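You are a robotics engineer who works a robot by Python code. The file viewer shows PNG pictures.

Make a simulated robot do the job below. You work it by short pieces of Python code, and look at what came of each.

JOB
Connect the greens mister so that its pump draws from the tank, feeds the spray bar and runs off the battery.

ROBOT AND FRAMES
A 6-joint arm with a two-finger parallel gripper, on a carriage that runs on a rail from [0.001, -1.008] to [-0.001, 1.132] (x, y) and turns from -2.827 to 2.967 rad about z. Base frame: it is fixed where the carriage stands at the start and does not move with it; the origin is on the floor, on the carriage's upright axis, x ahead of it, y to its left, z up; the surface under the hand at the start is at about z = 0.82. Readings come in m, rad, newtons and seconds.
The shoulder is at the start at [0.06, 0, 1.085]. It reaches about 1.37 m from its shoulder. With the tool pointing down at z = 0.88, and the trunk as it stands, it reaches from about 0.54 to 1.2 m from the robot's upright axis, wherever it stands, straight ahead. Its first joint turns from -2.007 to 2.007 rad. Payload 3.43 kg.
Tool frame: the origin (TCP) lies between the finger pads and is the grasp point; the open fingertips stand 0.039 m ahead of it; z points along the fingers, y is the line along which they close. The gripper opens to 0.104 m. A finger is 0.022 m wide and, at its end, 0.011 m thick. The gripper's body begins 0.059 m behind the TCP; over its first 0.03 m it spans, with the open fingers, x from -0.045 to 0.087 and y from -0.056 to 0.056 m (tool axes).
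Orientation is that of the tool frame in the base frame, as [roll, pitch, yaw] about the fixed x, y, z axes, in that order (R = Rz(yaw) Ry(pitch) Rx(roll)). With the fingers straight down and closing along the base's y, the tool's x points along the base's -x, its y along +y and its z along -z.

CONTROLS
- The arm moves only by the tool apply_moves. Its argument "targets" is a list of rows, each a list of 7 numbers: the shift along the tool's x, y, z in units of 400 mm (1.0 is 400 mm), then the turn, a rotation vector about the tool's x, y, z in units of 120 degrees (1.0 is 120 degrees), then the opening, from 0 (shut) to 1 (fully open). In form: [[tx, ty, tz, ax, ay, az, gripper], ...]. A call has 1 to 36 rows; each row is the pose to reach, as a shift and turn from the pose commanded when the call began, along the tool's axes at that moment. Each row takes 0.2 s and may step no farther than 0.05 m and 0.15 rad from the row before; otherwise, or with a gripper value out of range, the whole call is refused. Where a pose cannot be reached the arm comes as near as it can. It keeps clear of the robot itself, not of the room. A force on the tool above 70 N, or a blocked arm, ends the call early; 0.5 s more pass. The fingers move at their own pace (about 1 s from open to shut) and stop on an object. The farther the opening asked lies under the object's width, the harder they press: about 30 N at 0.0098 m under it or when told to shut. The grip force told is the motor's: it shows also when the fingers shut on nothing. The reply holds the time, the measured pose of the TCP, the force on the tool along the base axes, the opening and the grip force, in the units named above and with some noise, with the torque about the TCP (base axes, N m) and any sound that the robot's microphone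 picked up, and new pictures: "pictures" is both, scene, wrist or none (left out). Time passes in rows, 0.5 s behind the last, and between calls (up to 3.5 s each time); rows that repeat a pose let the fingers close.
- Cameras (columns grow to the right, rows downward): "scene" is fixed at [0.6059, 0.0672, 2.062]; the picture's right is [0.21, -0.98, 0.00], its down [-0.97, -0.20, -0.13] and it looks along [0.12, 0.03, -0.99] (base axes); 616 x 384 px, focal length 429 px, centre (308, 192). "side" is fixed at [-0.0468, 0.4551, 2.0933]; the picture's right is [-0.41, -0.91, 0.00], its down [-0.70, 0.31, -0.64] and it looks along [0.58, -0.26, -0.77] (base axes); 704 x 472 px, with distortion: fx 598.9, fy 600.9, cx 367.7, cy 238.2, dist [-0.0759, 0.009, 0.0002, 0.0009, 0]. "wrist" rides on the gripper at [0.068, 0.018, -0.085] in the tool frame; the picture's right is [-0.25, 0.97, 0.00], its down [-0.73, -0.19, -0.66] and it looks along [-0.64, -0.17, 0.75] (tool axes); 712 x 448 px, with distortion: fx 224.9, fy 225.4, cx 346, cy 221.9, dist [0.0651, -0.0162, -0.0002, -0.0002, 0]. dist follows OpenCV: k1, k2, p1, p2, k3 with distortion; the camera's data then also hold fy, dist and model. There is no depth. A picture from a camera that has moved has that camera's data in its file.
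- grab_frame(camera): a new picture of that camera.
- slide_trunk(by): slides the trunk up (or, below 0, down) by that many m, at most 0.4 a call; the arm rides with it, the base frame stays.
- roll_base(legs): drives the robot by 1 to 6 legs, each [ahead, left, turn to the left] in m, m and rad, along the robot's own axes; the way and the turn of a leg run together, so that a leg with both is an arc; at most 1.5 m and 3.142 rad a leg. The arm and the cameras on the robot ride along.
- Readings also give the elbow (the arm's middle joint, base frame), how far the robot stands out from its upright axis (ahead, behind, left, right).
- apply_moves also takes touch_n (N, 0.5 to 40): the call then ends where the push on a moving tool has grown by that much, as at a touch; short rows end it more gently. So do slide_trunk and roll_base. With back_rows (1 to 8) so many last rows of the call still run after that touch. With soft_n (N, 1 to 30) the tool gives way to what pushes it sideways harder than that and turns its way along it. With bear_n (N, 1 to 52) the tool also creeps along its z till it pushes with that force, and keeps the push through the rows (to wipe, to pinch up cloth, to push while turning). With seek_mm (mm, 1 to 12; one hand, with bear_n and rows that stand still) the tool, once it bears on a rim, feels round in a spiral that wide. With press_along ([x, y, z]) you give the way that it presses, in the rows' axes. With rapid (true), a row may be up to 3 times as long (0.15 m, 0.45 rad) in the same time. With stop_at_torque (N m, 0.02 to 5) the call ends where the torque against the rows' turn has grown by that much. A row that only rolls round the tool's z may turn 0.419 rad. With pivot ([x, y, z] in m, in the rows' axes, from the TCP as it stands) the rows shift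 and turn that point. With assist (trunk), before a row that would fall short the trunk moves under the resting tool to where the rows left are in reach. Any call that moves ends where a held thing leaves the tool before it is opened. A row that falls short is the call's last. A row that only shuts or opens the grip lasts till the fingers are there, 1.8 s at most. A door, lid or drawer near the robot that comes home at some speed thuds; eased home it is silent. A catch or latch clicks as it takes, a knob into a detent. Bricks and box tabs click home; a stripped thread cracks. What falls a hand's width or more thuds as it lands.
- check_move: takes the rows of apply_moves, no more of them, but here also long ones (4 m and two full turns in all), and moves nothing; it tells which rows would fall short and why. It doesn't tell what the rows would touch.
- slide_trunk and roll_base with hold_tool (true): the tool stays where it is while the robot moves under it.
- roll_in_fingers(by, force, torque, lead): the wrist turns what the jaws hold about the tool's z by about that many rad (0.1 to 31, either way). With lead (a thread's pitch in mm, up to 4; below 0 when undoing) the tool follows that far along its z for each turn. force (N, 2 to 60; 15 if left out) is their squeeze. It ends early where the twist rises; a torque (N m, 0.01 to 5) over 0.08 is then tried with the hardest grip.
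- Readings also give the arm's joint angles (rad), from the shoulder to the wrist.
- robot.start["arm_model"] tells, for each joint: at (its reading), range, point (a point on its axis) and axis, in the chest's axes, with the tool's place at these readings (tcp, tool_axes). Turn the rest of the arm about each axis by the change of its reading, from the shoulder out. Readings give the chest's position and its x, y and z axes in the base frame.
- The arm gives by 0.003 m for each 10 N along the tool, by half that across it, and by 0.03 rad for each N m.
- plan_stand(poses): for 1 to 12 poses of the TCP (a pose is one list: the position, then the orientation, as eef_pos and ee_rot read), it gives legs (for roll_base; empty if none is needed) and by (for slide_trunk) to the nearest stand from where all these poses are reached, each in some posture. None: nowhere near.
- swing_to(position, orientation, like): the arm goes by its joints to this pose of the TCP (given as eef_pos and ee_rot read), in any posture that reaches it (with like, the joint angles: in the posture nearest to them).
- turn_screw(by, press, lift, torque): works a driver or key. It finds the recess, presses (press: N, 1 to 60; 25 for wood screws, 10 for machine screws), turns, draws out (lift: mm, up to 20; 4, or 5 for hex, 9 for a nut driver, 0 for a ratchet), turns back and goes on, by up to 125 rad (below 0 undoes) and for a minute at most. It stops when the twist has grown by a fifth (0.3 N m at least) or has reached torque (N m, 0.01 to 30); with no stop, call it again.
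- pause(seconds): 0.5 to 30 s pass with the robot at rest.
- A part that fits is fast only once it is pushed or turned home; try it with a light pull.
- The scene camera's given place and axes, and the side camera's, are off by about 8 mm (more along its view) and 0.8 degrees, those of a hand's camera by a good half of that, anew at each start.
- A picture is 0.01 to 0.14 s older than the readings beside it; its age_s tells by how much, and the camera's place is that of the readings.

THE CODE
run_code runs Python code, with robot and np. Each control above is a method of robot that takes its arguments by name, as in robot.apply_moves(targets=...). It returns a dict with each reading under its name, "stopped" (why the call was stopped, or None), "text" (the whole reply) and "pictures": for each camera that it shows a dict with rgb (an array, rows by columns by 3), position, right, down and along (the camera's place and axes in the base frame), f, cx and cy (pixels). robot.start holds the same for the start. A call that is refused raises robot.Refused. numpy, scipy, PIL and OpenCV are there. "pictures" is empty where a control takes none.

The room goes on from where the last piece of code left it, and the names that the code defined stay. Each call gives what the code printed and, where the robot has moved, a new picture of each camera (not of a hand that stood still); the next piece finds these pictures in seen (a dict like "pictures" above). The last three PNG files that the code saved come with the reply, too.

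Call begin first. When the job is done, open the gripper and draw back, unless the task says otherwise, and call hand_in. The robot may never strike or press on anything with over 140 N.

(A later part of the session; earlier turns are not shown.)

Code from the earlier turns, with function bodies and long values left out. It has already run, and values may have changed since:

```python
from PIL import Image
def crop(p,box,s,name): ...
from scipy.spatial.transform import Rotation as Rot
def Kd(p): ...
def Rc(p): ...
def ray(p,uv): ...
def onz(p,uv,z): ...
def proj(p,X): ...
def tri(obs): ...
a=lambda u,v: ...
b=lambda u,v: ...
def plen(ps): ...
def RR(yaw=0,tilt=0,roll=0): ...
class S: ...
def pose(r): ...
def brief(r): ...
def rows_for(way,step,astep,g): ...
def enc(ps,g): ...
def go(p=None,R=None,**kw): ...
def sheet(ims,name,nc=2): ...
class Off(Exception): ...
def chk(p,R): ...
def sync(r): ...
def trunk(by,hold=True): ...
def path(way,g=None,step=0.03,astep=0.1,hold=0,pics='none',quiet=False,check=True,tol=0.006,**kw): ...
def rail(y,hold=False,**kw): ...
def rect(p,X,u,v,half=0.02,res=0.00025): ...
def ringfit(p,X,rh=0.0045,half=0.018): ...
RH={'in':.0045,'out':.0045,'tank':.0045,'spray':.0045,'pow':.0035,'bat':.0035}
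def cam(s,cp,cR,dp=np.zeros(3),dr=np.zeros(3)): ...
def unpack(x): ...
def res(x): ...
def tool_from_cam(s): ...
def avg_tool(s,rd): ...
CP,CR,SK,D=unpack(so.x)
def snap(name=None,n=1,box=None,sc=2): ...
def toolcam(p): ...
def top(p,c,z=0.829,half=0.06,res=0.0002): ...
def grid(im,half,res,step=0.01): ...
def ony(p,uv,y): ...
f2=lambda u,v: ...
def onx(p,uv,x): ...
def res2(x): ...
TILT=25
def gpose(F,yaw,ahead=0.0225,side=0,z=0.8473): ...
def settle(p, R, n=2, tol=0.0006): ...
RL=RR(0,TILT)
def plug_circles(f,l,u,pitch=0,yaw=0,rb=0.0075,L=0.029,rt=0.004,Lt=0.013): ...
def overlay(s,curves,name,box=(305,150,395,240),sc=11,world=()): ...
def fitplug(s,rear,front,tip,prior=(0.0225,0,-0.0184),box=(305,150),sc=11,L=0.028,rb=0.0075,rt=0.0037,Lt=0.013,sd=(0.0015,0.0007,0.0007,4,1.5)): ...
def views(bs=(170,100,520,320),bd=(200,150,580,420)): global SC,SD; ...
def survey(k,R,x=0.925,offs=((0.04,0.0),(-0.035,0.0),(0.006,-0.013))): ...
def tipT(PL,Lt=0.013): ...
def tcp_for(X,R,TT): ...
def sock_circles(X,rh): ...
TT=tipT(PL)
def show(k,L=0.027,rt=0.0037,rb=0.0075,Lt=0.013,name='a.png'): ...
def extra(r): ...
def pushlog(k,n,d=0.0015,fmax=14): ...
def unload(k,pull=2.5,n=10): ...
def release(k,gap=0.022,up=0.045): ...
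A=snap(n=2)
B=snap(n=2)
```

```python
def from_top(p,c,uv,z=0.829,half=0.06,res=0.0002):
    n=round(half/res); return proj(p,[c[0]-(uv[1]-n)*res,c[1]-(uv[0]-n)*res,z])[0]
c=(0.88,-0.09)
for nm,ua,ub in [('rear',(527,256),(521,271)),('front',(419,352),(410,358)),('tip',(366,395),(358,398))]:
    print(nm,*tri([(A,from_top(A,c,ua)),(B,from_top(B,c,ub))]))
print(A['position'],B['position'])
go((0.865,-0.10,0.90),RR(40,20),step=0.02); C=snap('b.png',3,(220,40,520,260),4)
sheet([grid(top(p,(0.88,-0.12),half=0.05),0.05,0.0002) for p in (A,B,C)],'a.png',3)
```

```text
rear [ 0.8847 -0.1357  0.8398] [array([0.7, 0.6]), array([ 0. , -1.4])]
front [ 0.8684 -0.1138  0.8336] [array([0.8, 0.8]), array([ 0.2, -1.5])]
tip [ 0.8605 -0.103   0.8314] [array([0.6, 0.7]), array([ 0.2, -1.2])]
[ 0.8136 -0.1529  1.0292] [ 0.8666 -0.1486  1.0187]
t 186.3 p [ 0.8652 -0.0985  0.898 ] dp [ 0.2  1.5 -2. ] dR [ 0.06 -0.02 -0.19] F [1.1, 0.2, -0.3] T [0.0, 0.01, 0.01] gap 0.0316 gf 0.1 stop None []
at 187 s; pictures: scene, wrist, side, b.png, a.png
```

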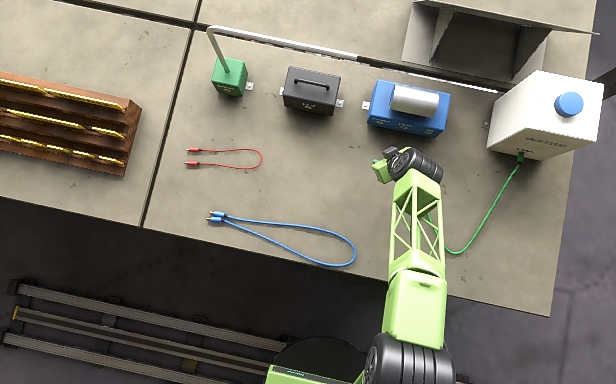

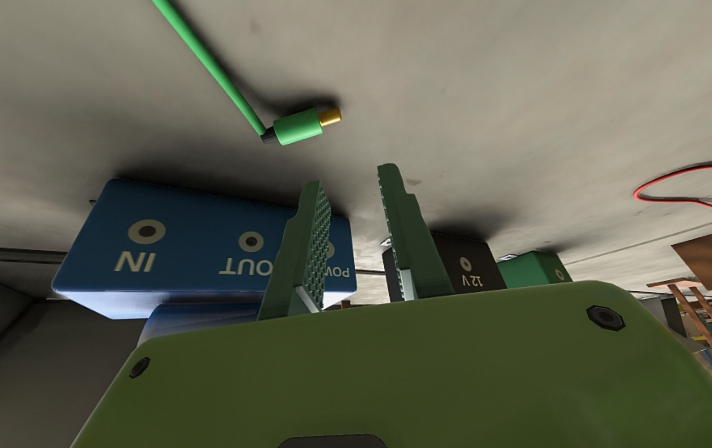

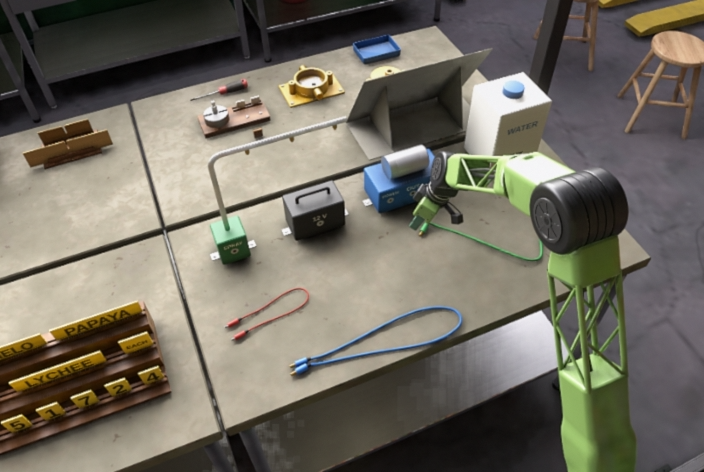

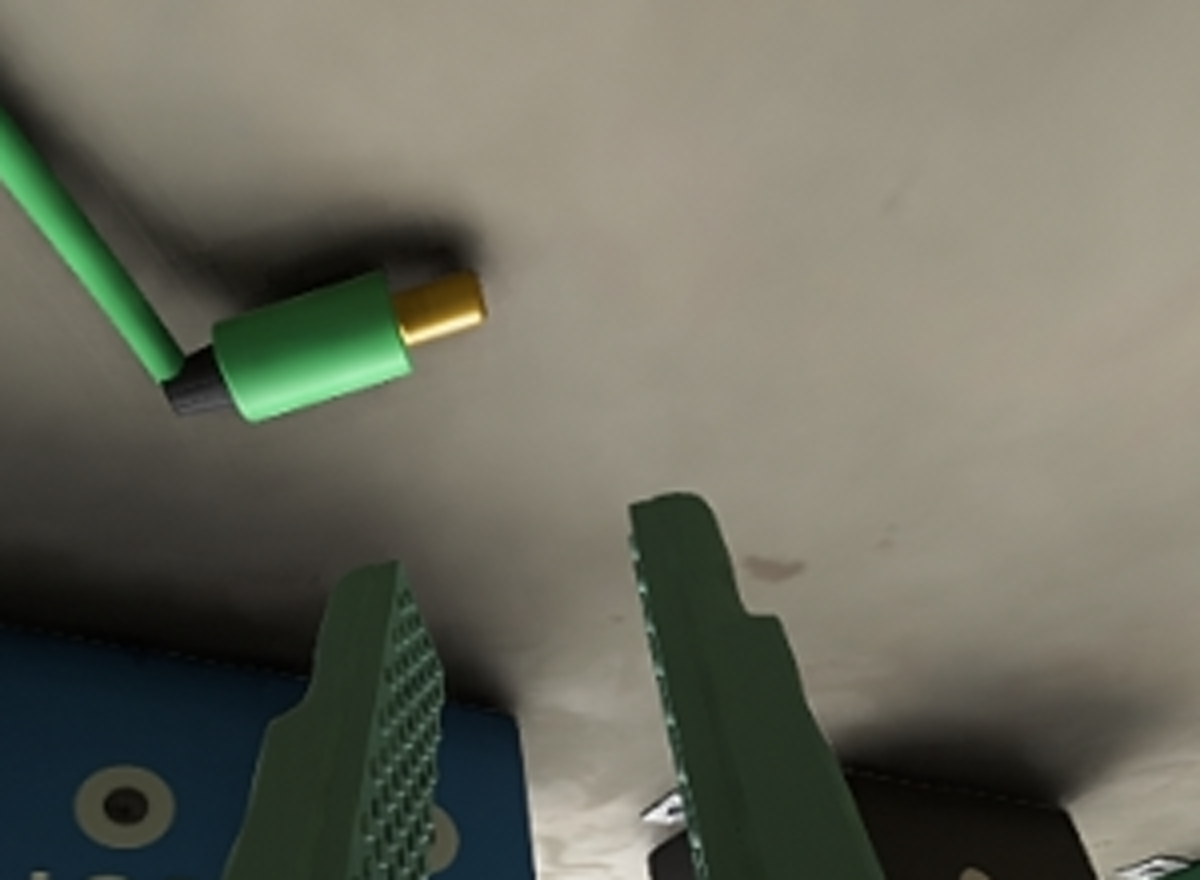

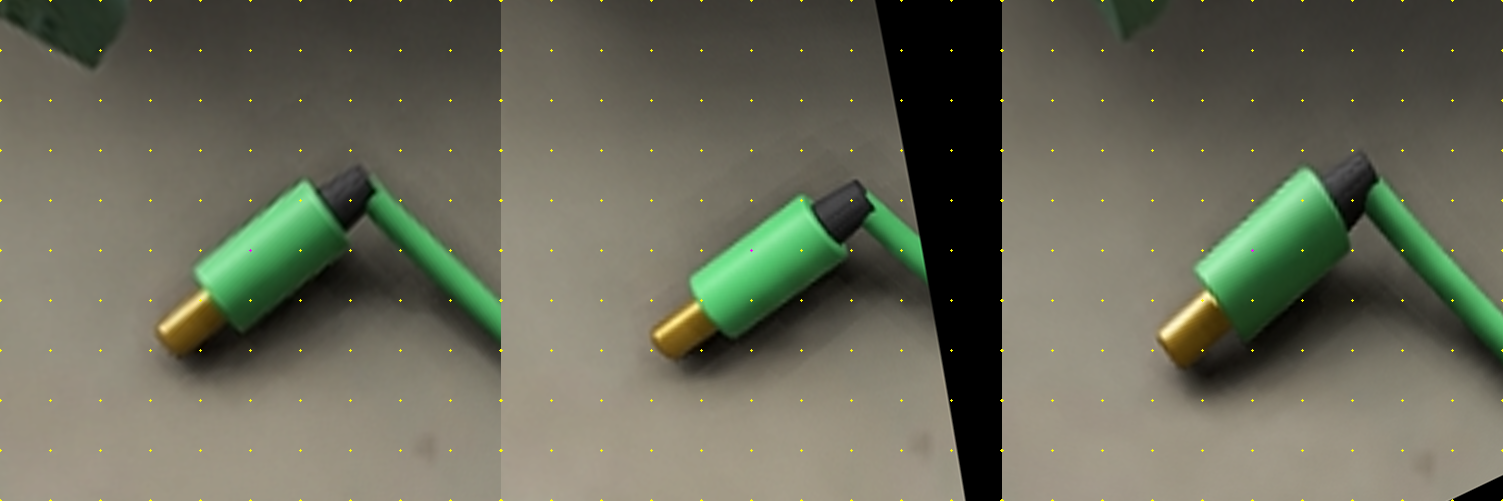

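```python
def softmask(im,col):
    f=im.astype(np.float32)+4; r,g,b=f[...,0],f[...,1],f[...,2]
    if col=='g': m=(g-(r+b)/2)/(r+g+b)
    if col=='b': m=(b-r)/(r+g+b)
    if col=='r': m=(r-(g+b)/2)/(r+g+b)
    return m
def tri_plug(vs,c,picks,half=0.05,z=0.829):
    out={}
    for nm,us in picks.items():
        X,e=tri([(v,from_top(v,c,(u[0]-i*(2*round(half/0.0002)+1),u[1]),half=half,z=z)) for i,(v,u) in enumerate(zip(vs,us))]); out[nm]=X; print(nm,X,np.abs(e).max())
    d=out['tip']-out['rear']; d2=out['front']-out['rear']
    for q in (d,d2): print('len',np.linalg.norm(q),'yaw',np.degrees(np.arctan2(q[1],q[0])),'pitch',np.degrees(np.arcsin(q[2]/np.linalg.norm(q))))
    return out
o=tri_plug((A,B,C),(0.88,-0.12),{'rear':[(327,206),(825,221),(1329,203)],'front':[(219,302),(712,308),(1220,305)],'tip':[(166,345),(660,348),(1168,354)]})
for v in (A,B,C):
    for k in ('in','out','pow'):
        u=proj(v,SK[k])[0]
        if 20<u[0]<690 and 20<u[1]<330:
            Y,uv,sc=ringfit(v,SK[k],RH[k])
            if sc>0.8: print(k,(Y-SK[k])*1000,sc)
```

```text
rear [ 0.8859 -0.1356  0.8338] 1.2
front [ 0.8688 -0.1134  0.8298] 1.8
tip [ 0.8608 -0.1022  0.827 ] 1.3
len 0.042412005434572964 yaw 126.90827616118705 pitch -9.261690555008464
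len 0.02837773028771655 yaw 127.58198375979124 pitch -8.190109938049337
in [0.     0.9427 1.6949] 0.98543096
out [0.     0.3571 1.4462] 0.9796295
pow [0.     1.2706 0.7739] 0.98904335
in [ 0.      0.9815 -0.3541] 0.98807883
out [ 0.      0.7331 -0.4662] 0.992586
at 187 s; pictures: none, as the robot has not moved
```

```python
def gpose2(F,yaw,pitch,f=0.0225,u=-0.0185,side=0):
    R=RR(yaw,TILT+pitch); return np.array(F)-R@(RL.T@np.array([f,-side,u])),R
p_,R_=gpose2((0.8688,-0.1134,0.8298),127.3,-9,u=-0.0163); print(p_)
path([((0.855,-0.11,0.92),RR(80,12)),((0.87,-0.125,0.90),R_),(p_+[0,0,0.028],R_)],g=0.028/0.104,step=0.015,astep=0.08)
print(settle(p_+[0,0,0.026],R_,n=1))
s=snap('b.png',3,(220,60,500,280),4); print(s['tp'],S.r['joint angles'])
def world_plug(F,yaw,pitch,**kw):
    M=Rot.from_euler('yz',[-pitch,yaw],degrees=True).as_matrix()
    return [np.array(F)+(C@RL.T)@M.T for C in plug_circles(0,0,0,**kw)]
_=overlay(s,[],'a.png',box=(295,100,405,210),sc=9,world=world_plug((0.8688,-0.1134,0.8298),127.3,-9,L=0.028))
```

```text
[ 0.8807 -0.129   0.8494]
t 191.6 p [ 0.8793 -0.1272  0.8774] dp [-1.4  1.8 -0. ] dR [-0.05 -0.15  0.02] F [-0.7, -0.5, 0.4] T [0.03, 0.01, 0.03] gap 0.0276 gf 0.1 stop None []
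[ 0.0017 -0.002  -0.0024]
[ 0.8818 -0.1286  0.875 ] [0.047, 0.639, 0.0, 1.513, 0.225, 1.18, -2.388]
at 193 s; pictures: scene, wrist, side, b.png, a.png
```

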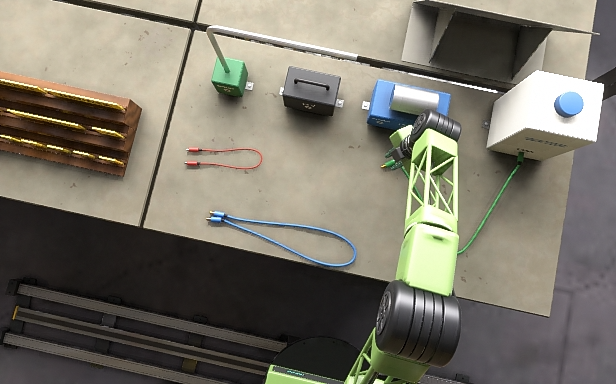

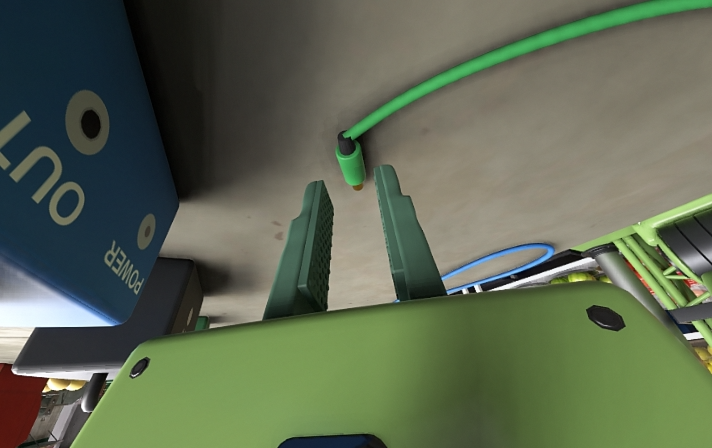

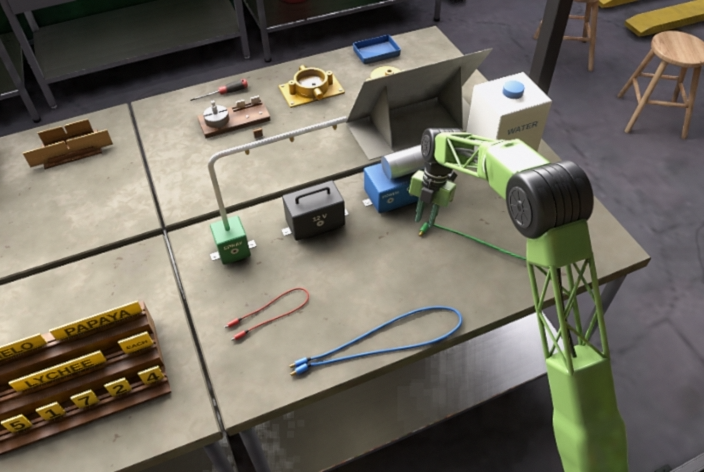

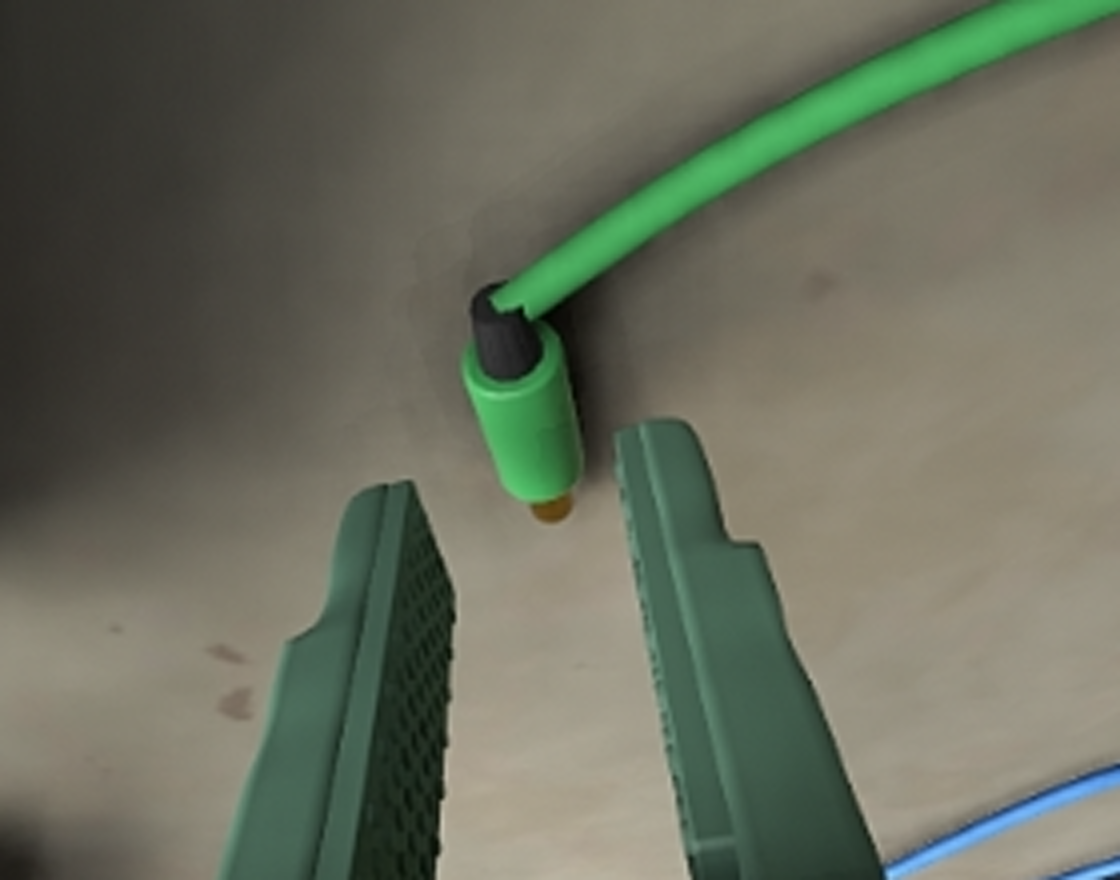

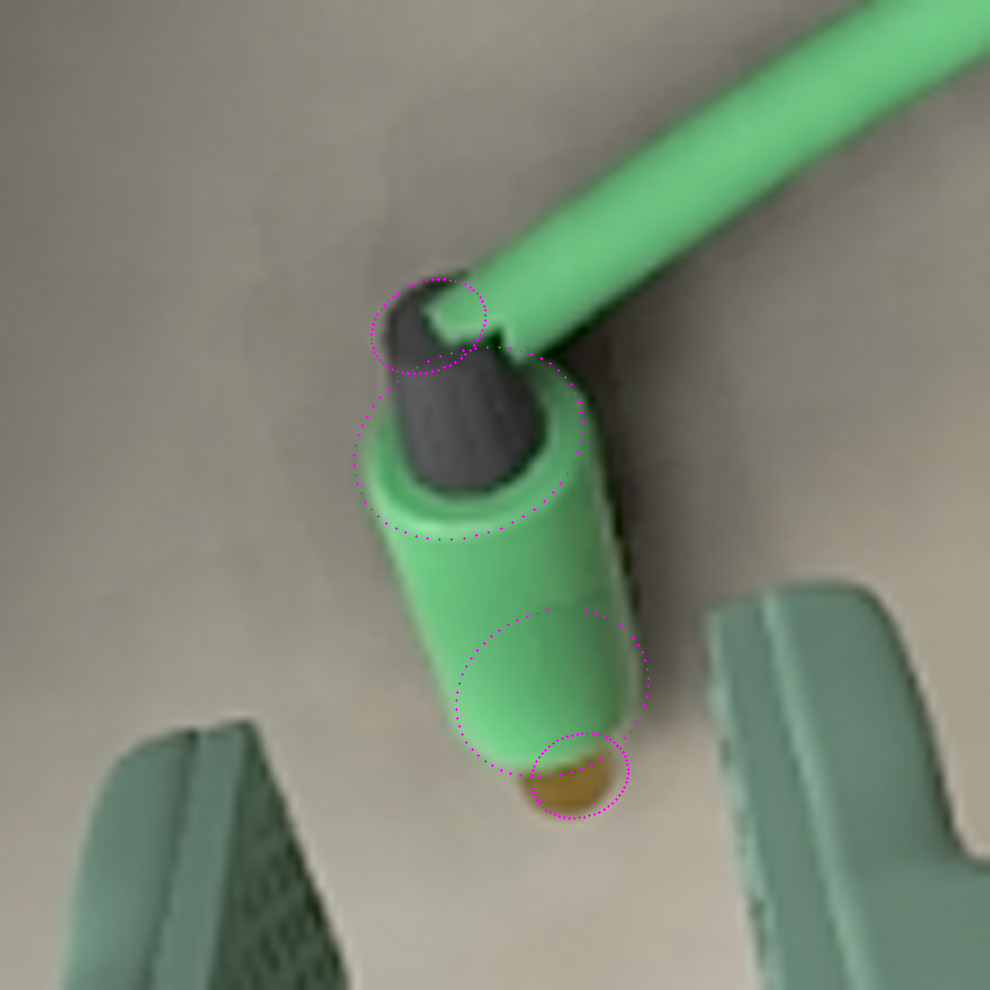

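```python
p_,R_=gpose2((0.8692,-0.1132,0.8298),125,-9,u=-0.0165)
S.p,S.R=s['tp'],s['tR']
go(p_+[0,0,0.02],R_,step=0.003,quiet=True)
r=go(p_,R_,step=0.002,touch_n=3)
s=snap(n=2); print(s['tp']-p_)
i1=overlay(s,plug_circles(0.0225,0,-0.0165,L=0.028),None,sc=8)
r=go(g=0.0,hold=3); s=snap(n=2)
r=go(S.p+[0,0,0.03],step=0.008); s=snap(n=3)
overlay(s,plug_circles(0.0225,0,-0.0165,L=0.028),'a.png'); Image.fromarray(i1).save('b.png')
```

```text
t 196.3 p [ 0.8818 -0.131   0.849 ] dp [ 1.3 -1.7 -0.6] dR [0.3  0.45 0.05] F [0.0, 0.6, 0.0] T [-0.01, 0.0, 0.0] gap 0.0276 gf 0.0 stop None []
[ 0.0007 -0.001  -0.0001]
t 198.2 p [ 0.8818 -0.1309  0.8492] dp [ 1.3 -1.6 -0.4] dR [0.3  0.45 0.05] F [-0.7, -0.8, 0.1] T [0.0, 0.01, -0.02] gap 0.0148 gf 29.7 stop None []
t 199.9 p [ 0.8805 -0.1314  0.8789] dp [ 0.  -2.1 -0.7] dR [0.3  0.45 0.05] F [-0.8, 0.3, -0.5] T [0.0, -0.03, -0.03] gap 0.0148 gf 29.9 stop None []
at 200 s; pictures: scene, wrist, side, a.png, b.png
```

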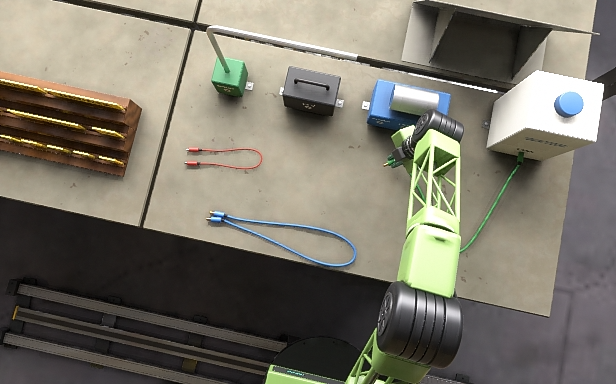

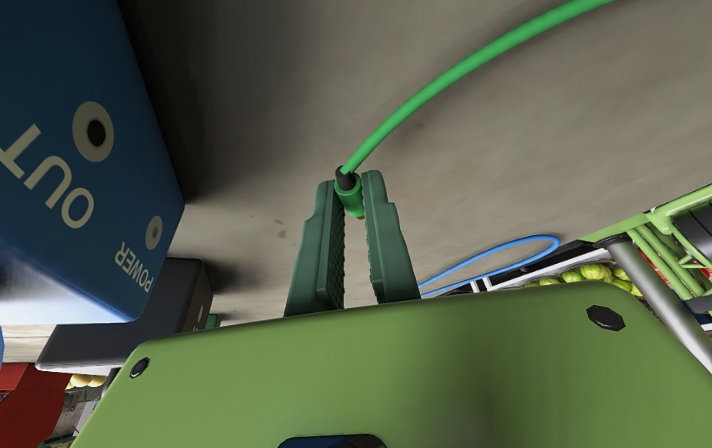

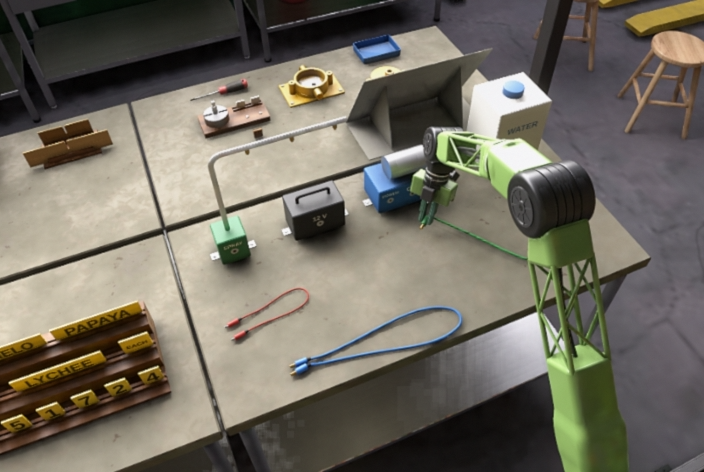

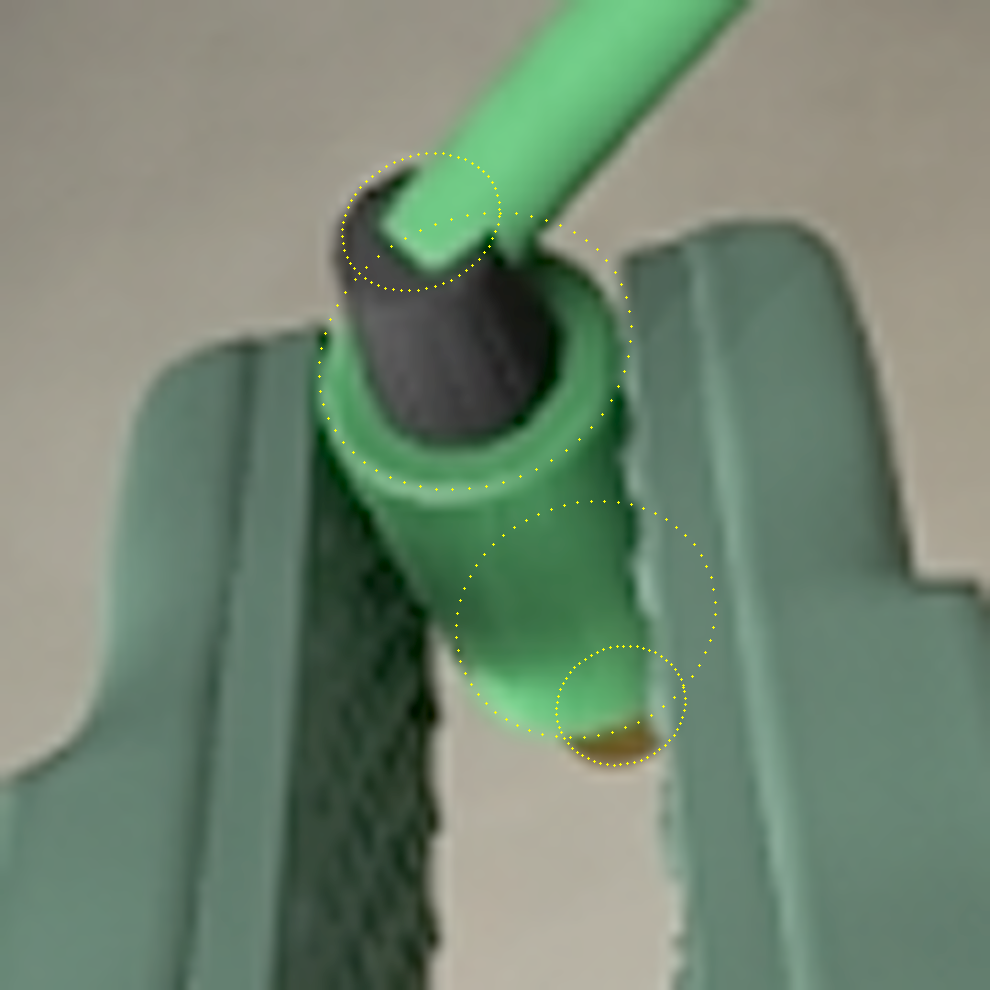

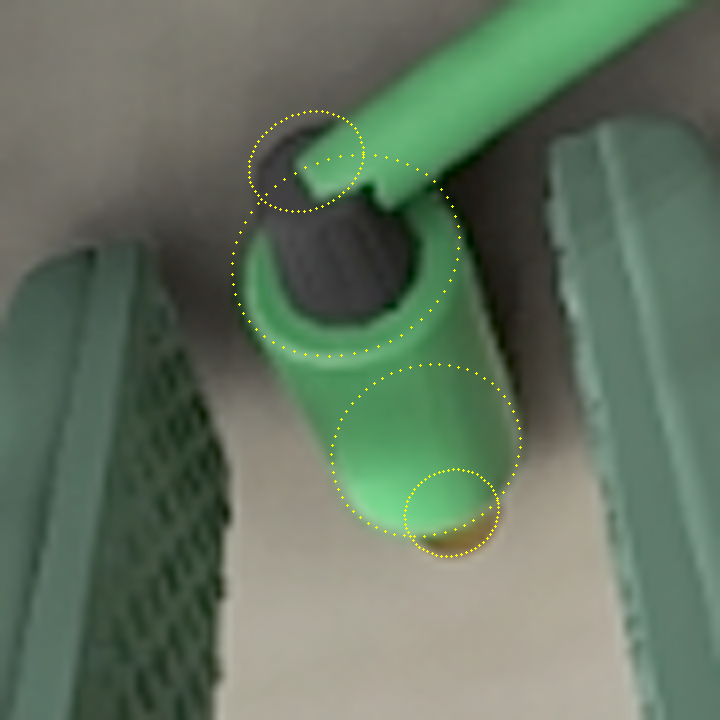

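```python
PL=fitplug(s,[(318,390),(335,450),(380,490),(440,502),(510,490),(618,340),(605,290),(570,258)],[(460,672),(490,715),(530,736),(570,738),(640,722)],[(575,755),(610,768),(650,758)],prior=(0.0235,0,-0.0166),L=0.027)
TT=tipT(PL); RI=RR(0,TILT-PL[3])
path([((0.885,-0.14,0.90),RR(80,18)),((0.895,-0.17,0.90),RR(35,22)),((0.905,-0.2,0.90),RI)],step=0.015,astep=0.08)
rail(-0.205,hold=True)
ob=survey('in',RI,offs=((-0.045,0.0),(0.006,-0.014)))
s=show('in')
```

```text
plug [ 24.0365  -0.4644 -16.9379   0.9755   0.7562] cost 1.6209352609052736
t 206.6 p [ 0.9056 -0.2018  0.9006] dp [ 0.6 -1.8  0.6] dR [ 0.19  0.48 -0.24] F [0.1, 0.0, 0.2] T [-0.03, -0.04, -0.04] gap 0.0153 gf 29.9 stop None []
t 208.8 p [ 0.9063 -0.2018  0.8992] dp [0. 0. 0.] dR [0. 0. 0.] F [-1.1, 0.0, -0.5] T [-0.03, 0.0, -0.02] gap 0.0153 gf 30.1 stop None []
base [-0.0021, -0.2017, -0.008] [-0.012, 0.503, 0.0, 1.751, 0.0, 0.476, 0.007]
in -0.045 0.0 [ 0.9797 -0.2092  0.867 ] 0.986
in 0.006 -0.014 [ 0.9797 -0.2084  0.8659] 0.737
tip-socket mm [-18.5   4.9 -12.7] F [-0.8, -0.7, 0.7] T [0.0, 0.02, 0.02] gap 0.015
at 213 s; pictures: scene, wrist, side, b.png, a.png
```

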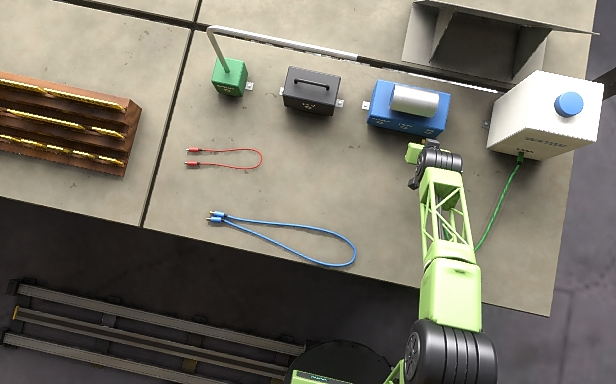

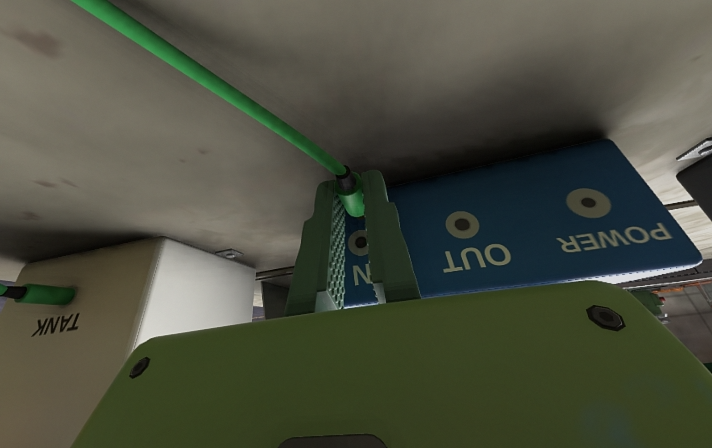

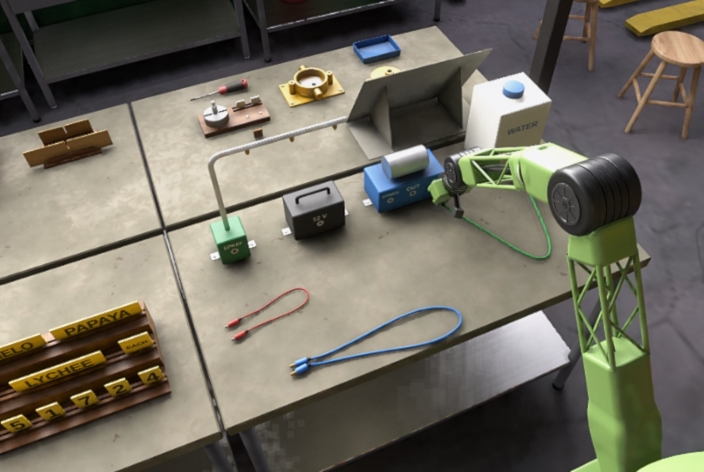

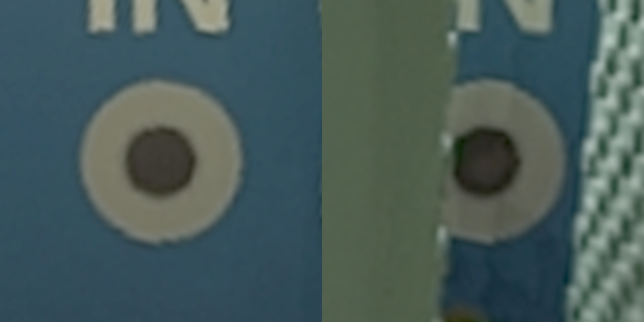

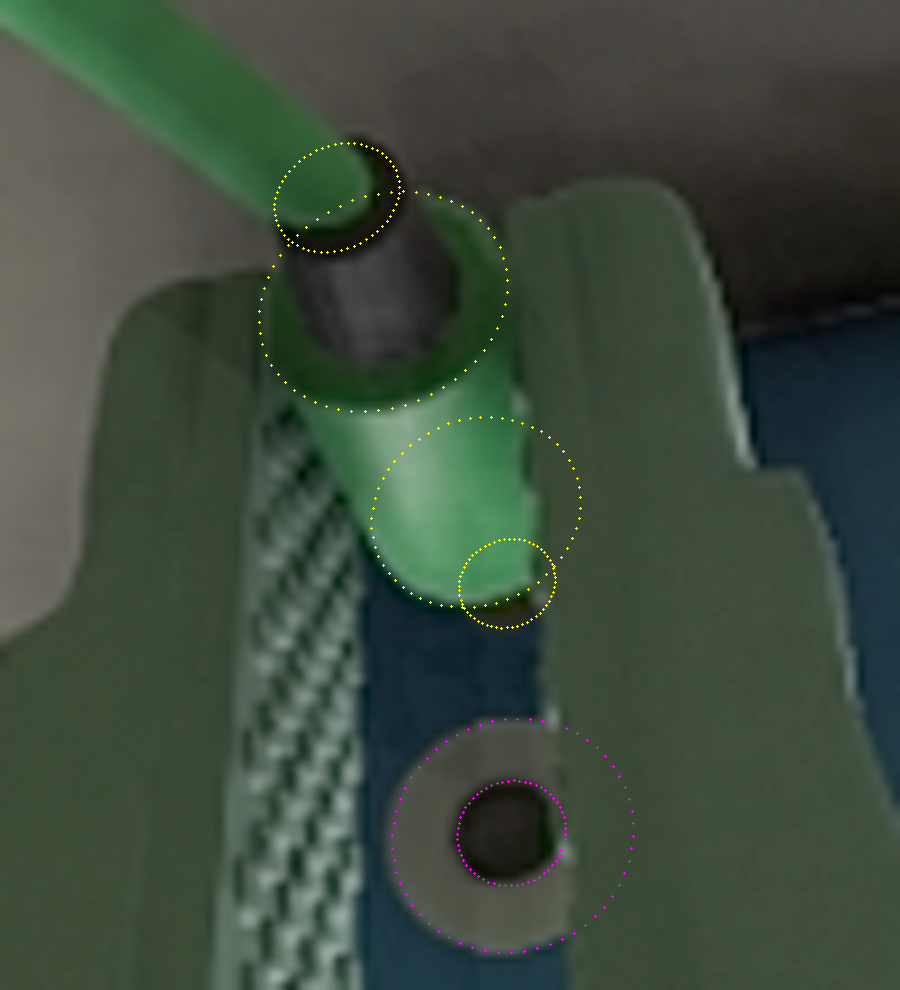

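```python
SK['in']=np.array([0.9797,-0.2087,0.8662]); RI=RR(0,25)
def lineup(k,dz=-0.0003,dist=0.005):
    pre=tcp_for(SK[k]-[dist,0,-dz],RI,TT)
    go(pre-[0.008,0,0],RI,step=0.008,quiet=True); go(pre,RI,step=0.004,quiet=True)
    print(settle(pre,RI,n=2))
lineup('in'); s=show('in')
```

```text
[-0.0001 -0.0001 -0.    ]
tip-socket mm [-4.9  0.2 -0.2] F [0.6, -0.4, 0.5] T [-0.02, 0.03, 0.01] gap 0.015
at 217 s; pictures: scene, wrist, side, a.png
```

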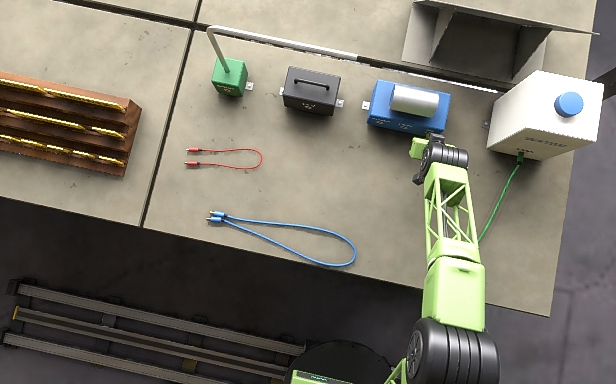

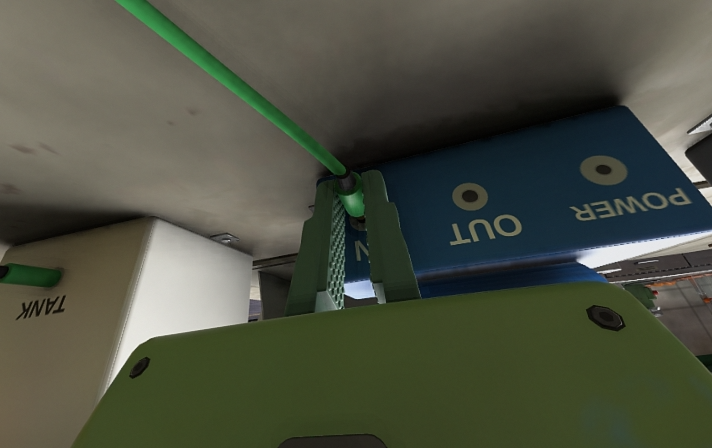

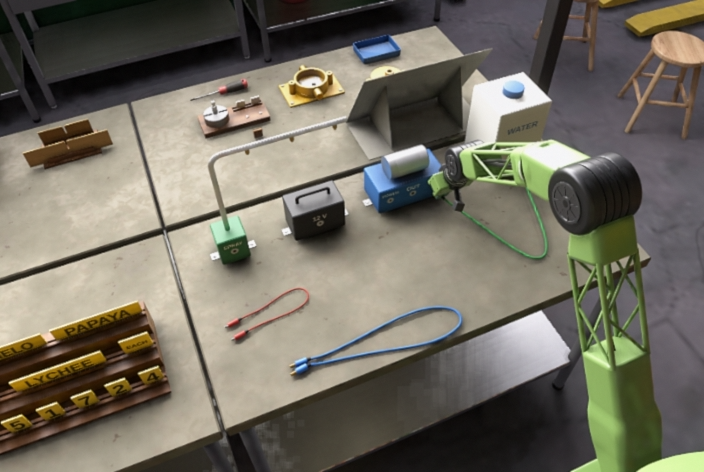

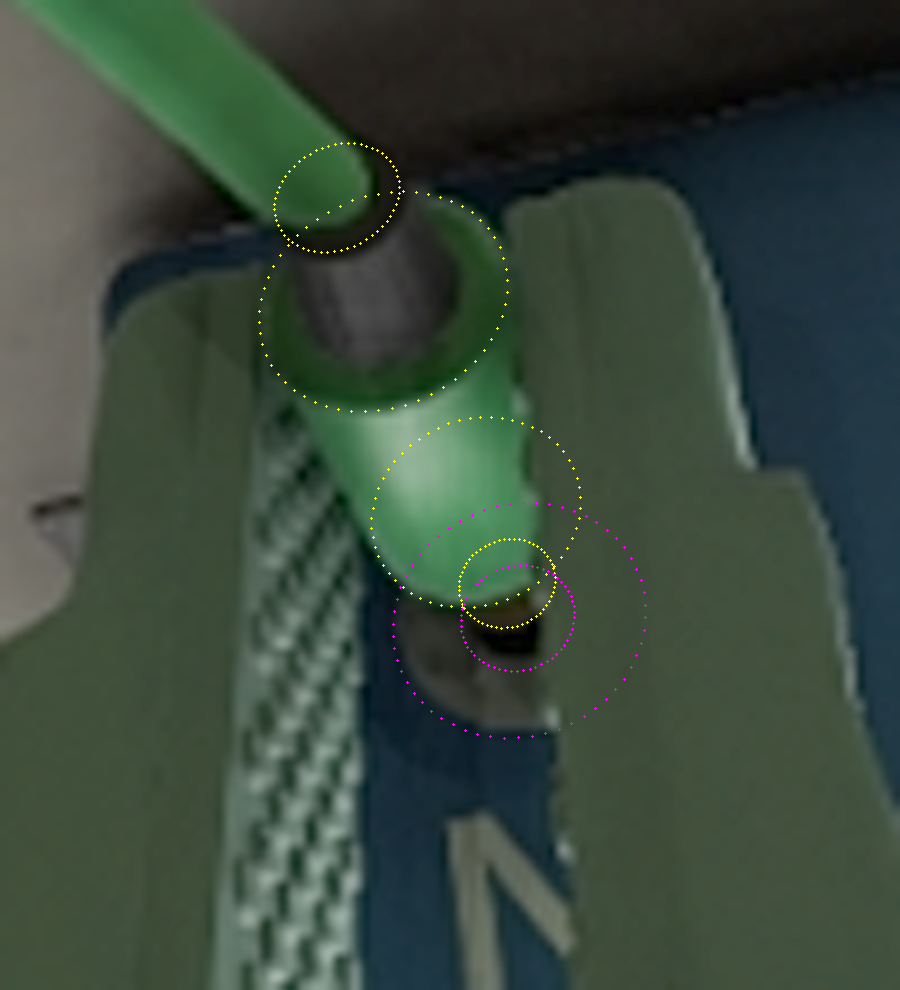

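```python
go(S.p+[0.002,0.0002,-0.0008],step=0.002,quiet=True)
pushlog('in',7,d=0.0015,fmax=8)
s=show('in')
```

```text
[-1.5 -1.4 -0.5] [0.2, -0.1, 0.6] [-0.03, -0.02, 0.02] 0.015 ['mean force: [-0.03, -0.38, -0.3]']
[ 0.4 -0.8 -0.6] [0.4, 0.1, 0.2] [-0.01, -0.01, 0.01] 0.015 ['mean force: [-0.45, 0.28, -0.03]']
[ 1.2 -0.9  0.2] [-2.7, 0.5, 0.1] [0.0, 0.04, 0.04] 0.015 ['mean force: [-1.48, 0.79, -0.14]']
[2.1 0.6 0.4] [-1.6, 3.1, 0.1] [0.06, 0.02, 0.13] 0.015 ['mean force: [-2.31, 2.73, 0.6]']
[ 3.1 -0.3 -0. ] [-2.7, 4.9, 0.0] [0.06, 0.07, 0.2] 0.015 ['mean force: [-3.63, 4.75, -0.38]']
[5.9 1.8 1.5] [-3.7, 5.4, -1.5] [0.12, 0.11, 0.21] 0.015 ['mean force: [-3.45, 4.94, -0.96]']
[6.8 0.9 1.8] [-4.0, 5.5, 0.9] [0.12, 0.01, 0.18] 0.015 ['mean force: [-4.36, 6.06, 1.18]']
tip-socket mm [7.2 1.  1.7] F [-4.8, 5.6, 0.8] T [0.11, -0.01, 0.21] gap 0.015
at 224 s; pictures: scene, wrist, side, a.png
```

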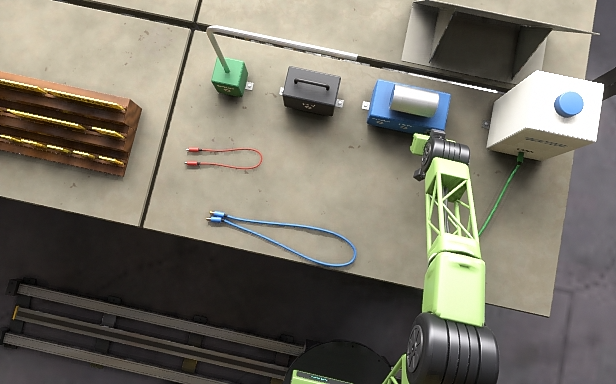

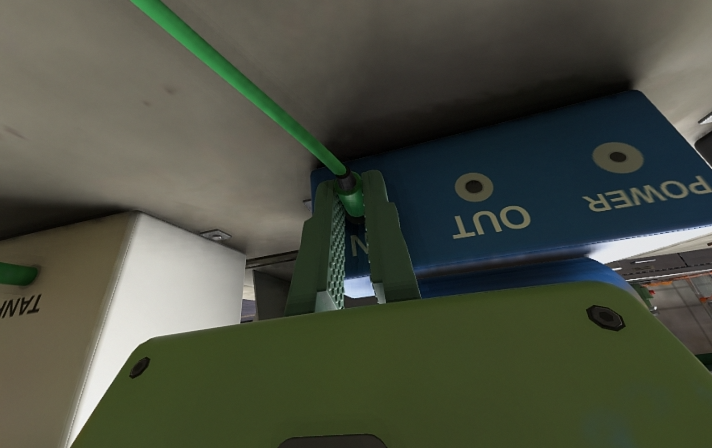

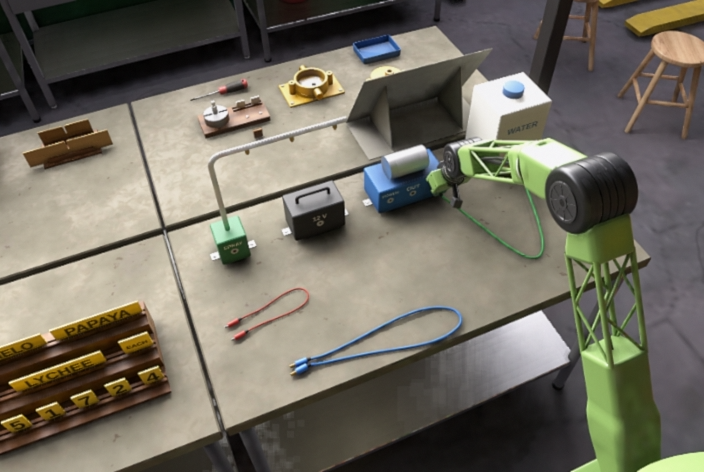

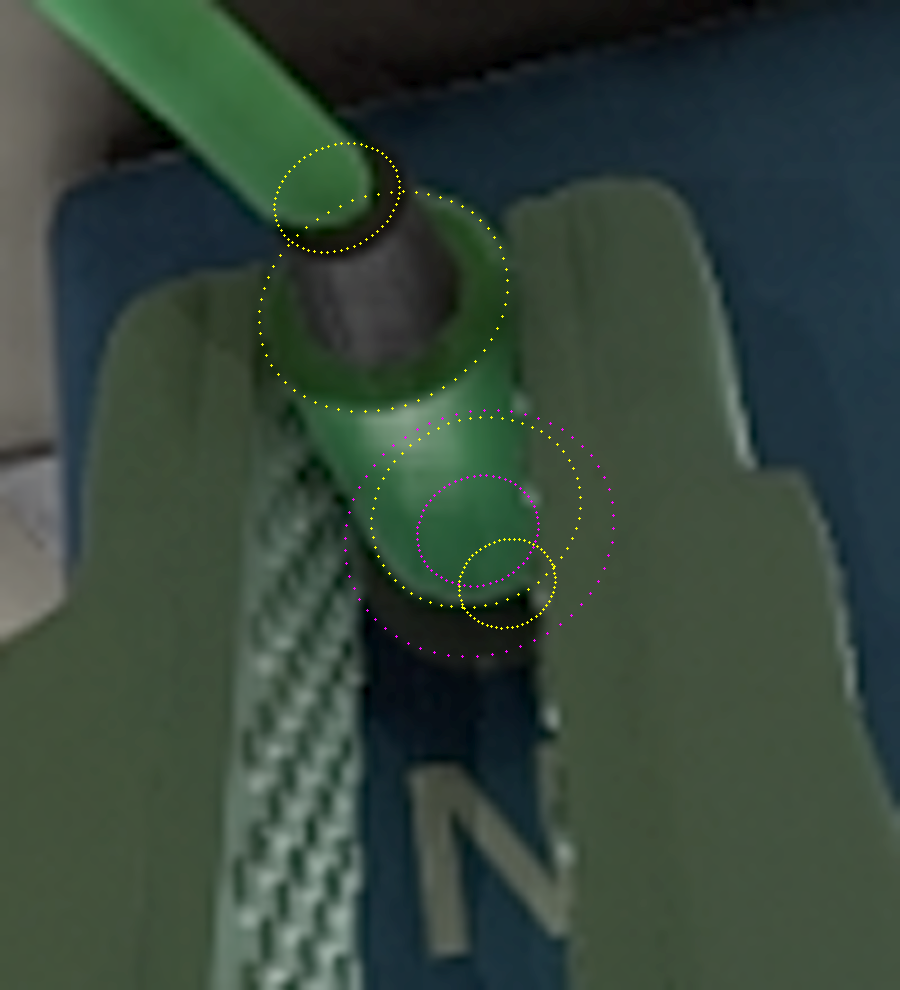

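```python
def meanF(r):
    return np.array(r.get('mean force',r['force']),float)
def pushlog(k,n,d=0.0015,fmax=14,null=True):
    F=meanF(S.r)
    for i in range(n):
        lat=np.clip(np.where(np.abs(F[1:])>1.5,F[1:],0)*0.00022,-0.001,0.001) if null else np.zeros(2)
        r=go(S.p+[d,*lat],step=0.001,hold=2,quiet=True,check=False,tol=0.012); p,R=pose(r); F=meanF(r)
        print(np.round((p+R@TT-SK[k])*1000,1),r['torque'],r['finger_gap'],extra(r))
        if np.linalg.norm(F)>fmax: break
pushlog('in',14,d=0.0013,fmax=20)
s=show('in')
```

```text
[9.1 1.2 0.2] [0.12, 0.15, 0.15] 0.015 ['mean force: [-6.17, 5.34, -1.54]']
[8.6 0.3 0.2] [0.01, 0.1, -0.01] 0.015 ['mean force: [-9.69, -0.69, 0.97]']
[8.8 0.2 0.3] [-0.03, 0.2, -0.05] 0.015 ['mean force: [-10.07, -2.01, -0.98]']
[11.9  1.4  0.3] [-0.04, 0.19, -0.08] 0.015 ['mean force: [-11.52, -2.42, 0.82]']
[12.1 -0.   1. ] [-0.03, 0.09, 0.04] 0.015 ['mean force: [-8.52, 0.45, 0.89]']
[11.9  0.4  0.7] [0.02, 0.13, 0.03] 0.015 ['mean force: [-8.88, 1.19, 1.28]', 'heard: snap']
[13.4  0.5 -0.2] [0.06, 0.16, 0.01] 0.015 ['mean force: [-11.27, 0.72, 0.27]']
[13.5  0.5 -0.2] [0.02, 0.22, -0.02] 0.015 ['mean force: [-15.37, 0.54, -1.81]']
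[13.5  0.6 -0.1] [-0.04, 0.34, -0.02] 0.015 ['mean force: [-22.73, -0.51, -2.63]']
tip-socket mm [13.2  0.6  0. ] F [-22.3, 0.4, -2.8] T [0.0, 0.38, -0.01] gap 0.015
at 233 s; pictures: scene, wrist, side, a.png
```

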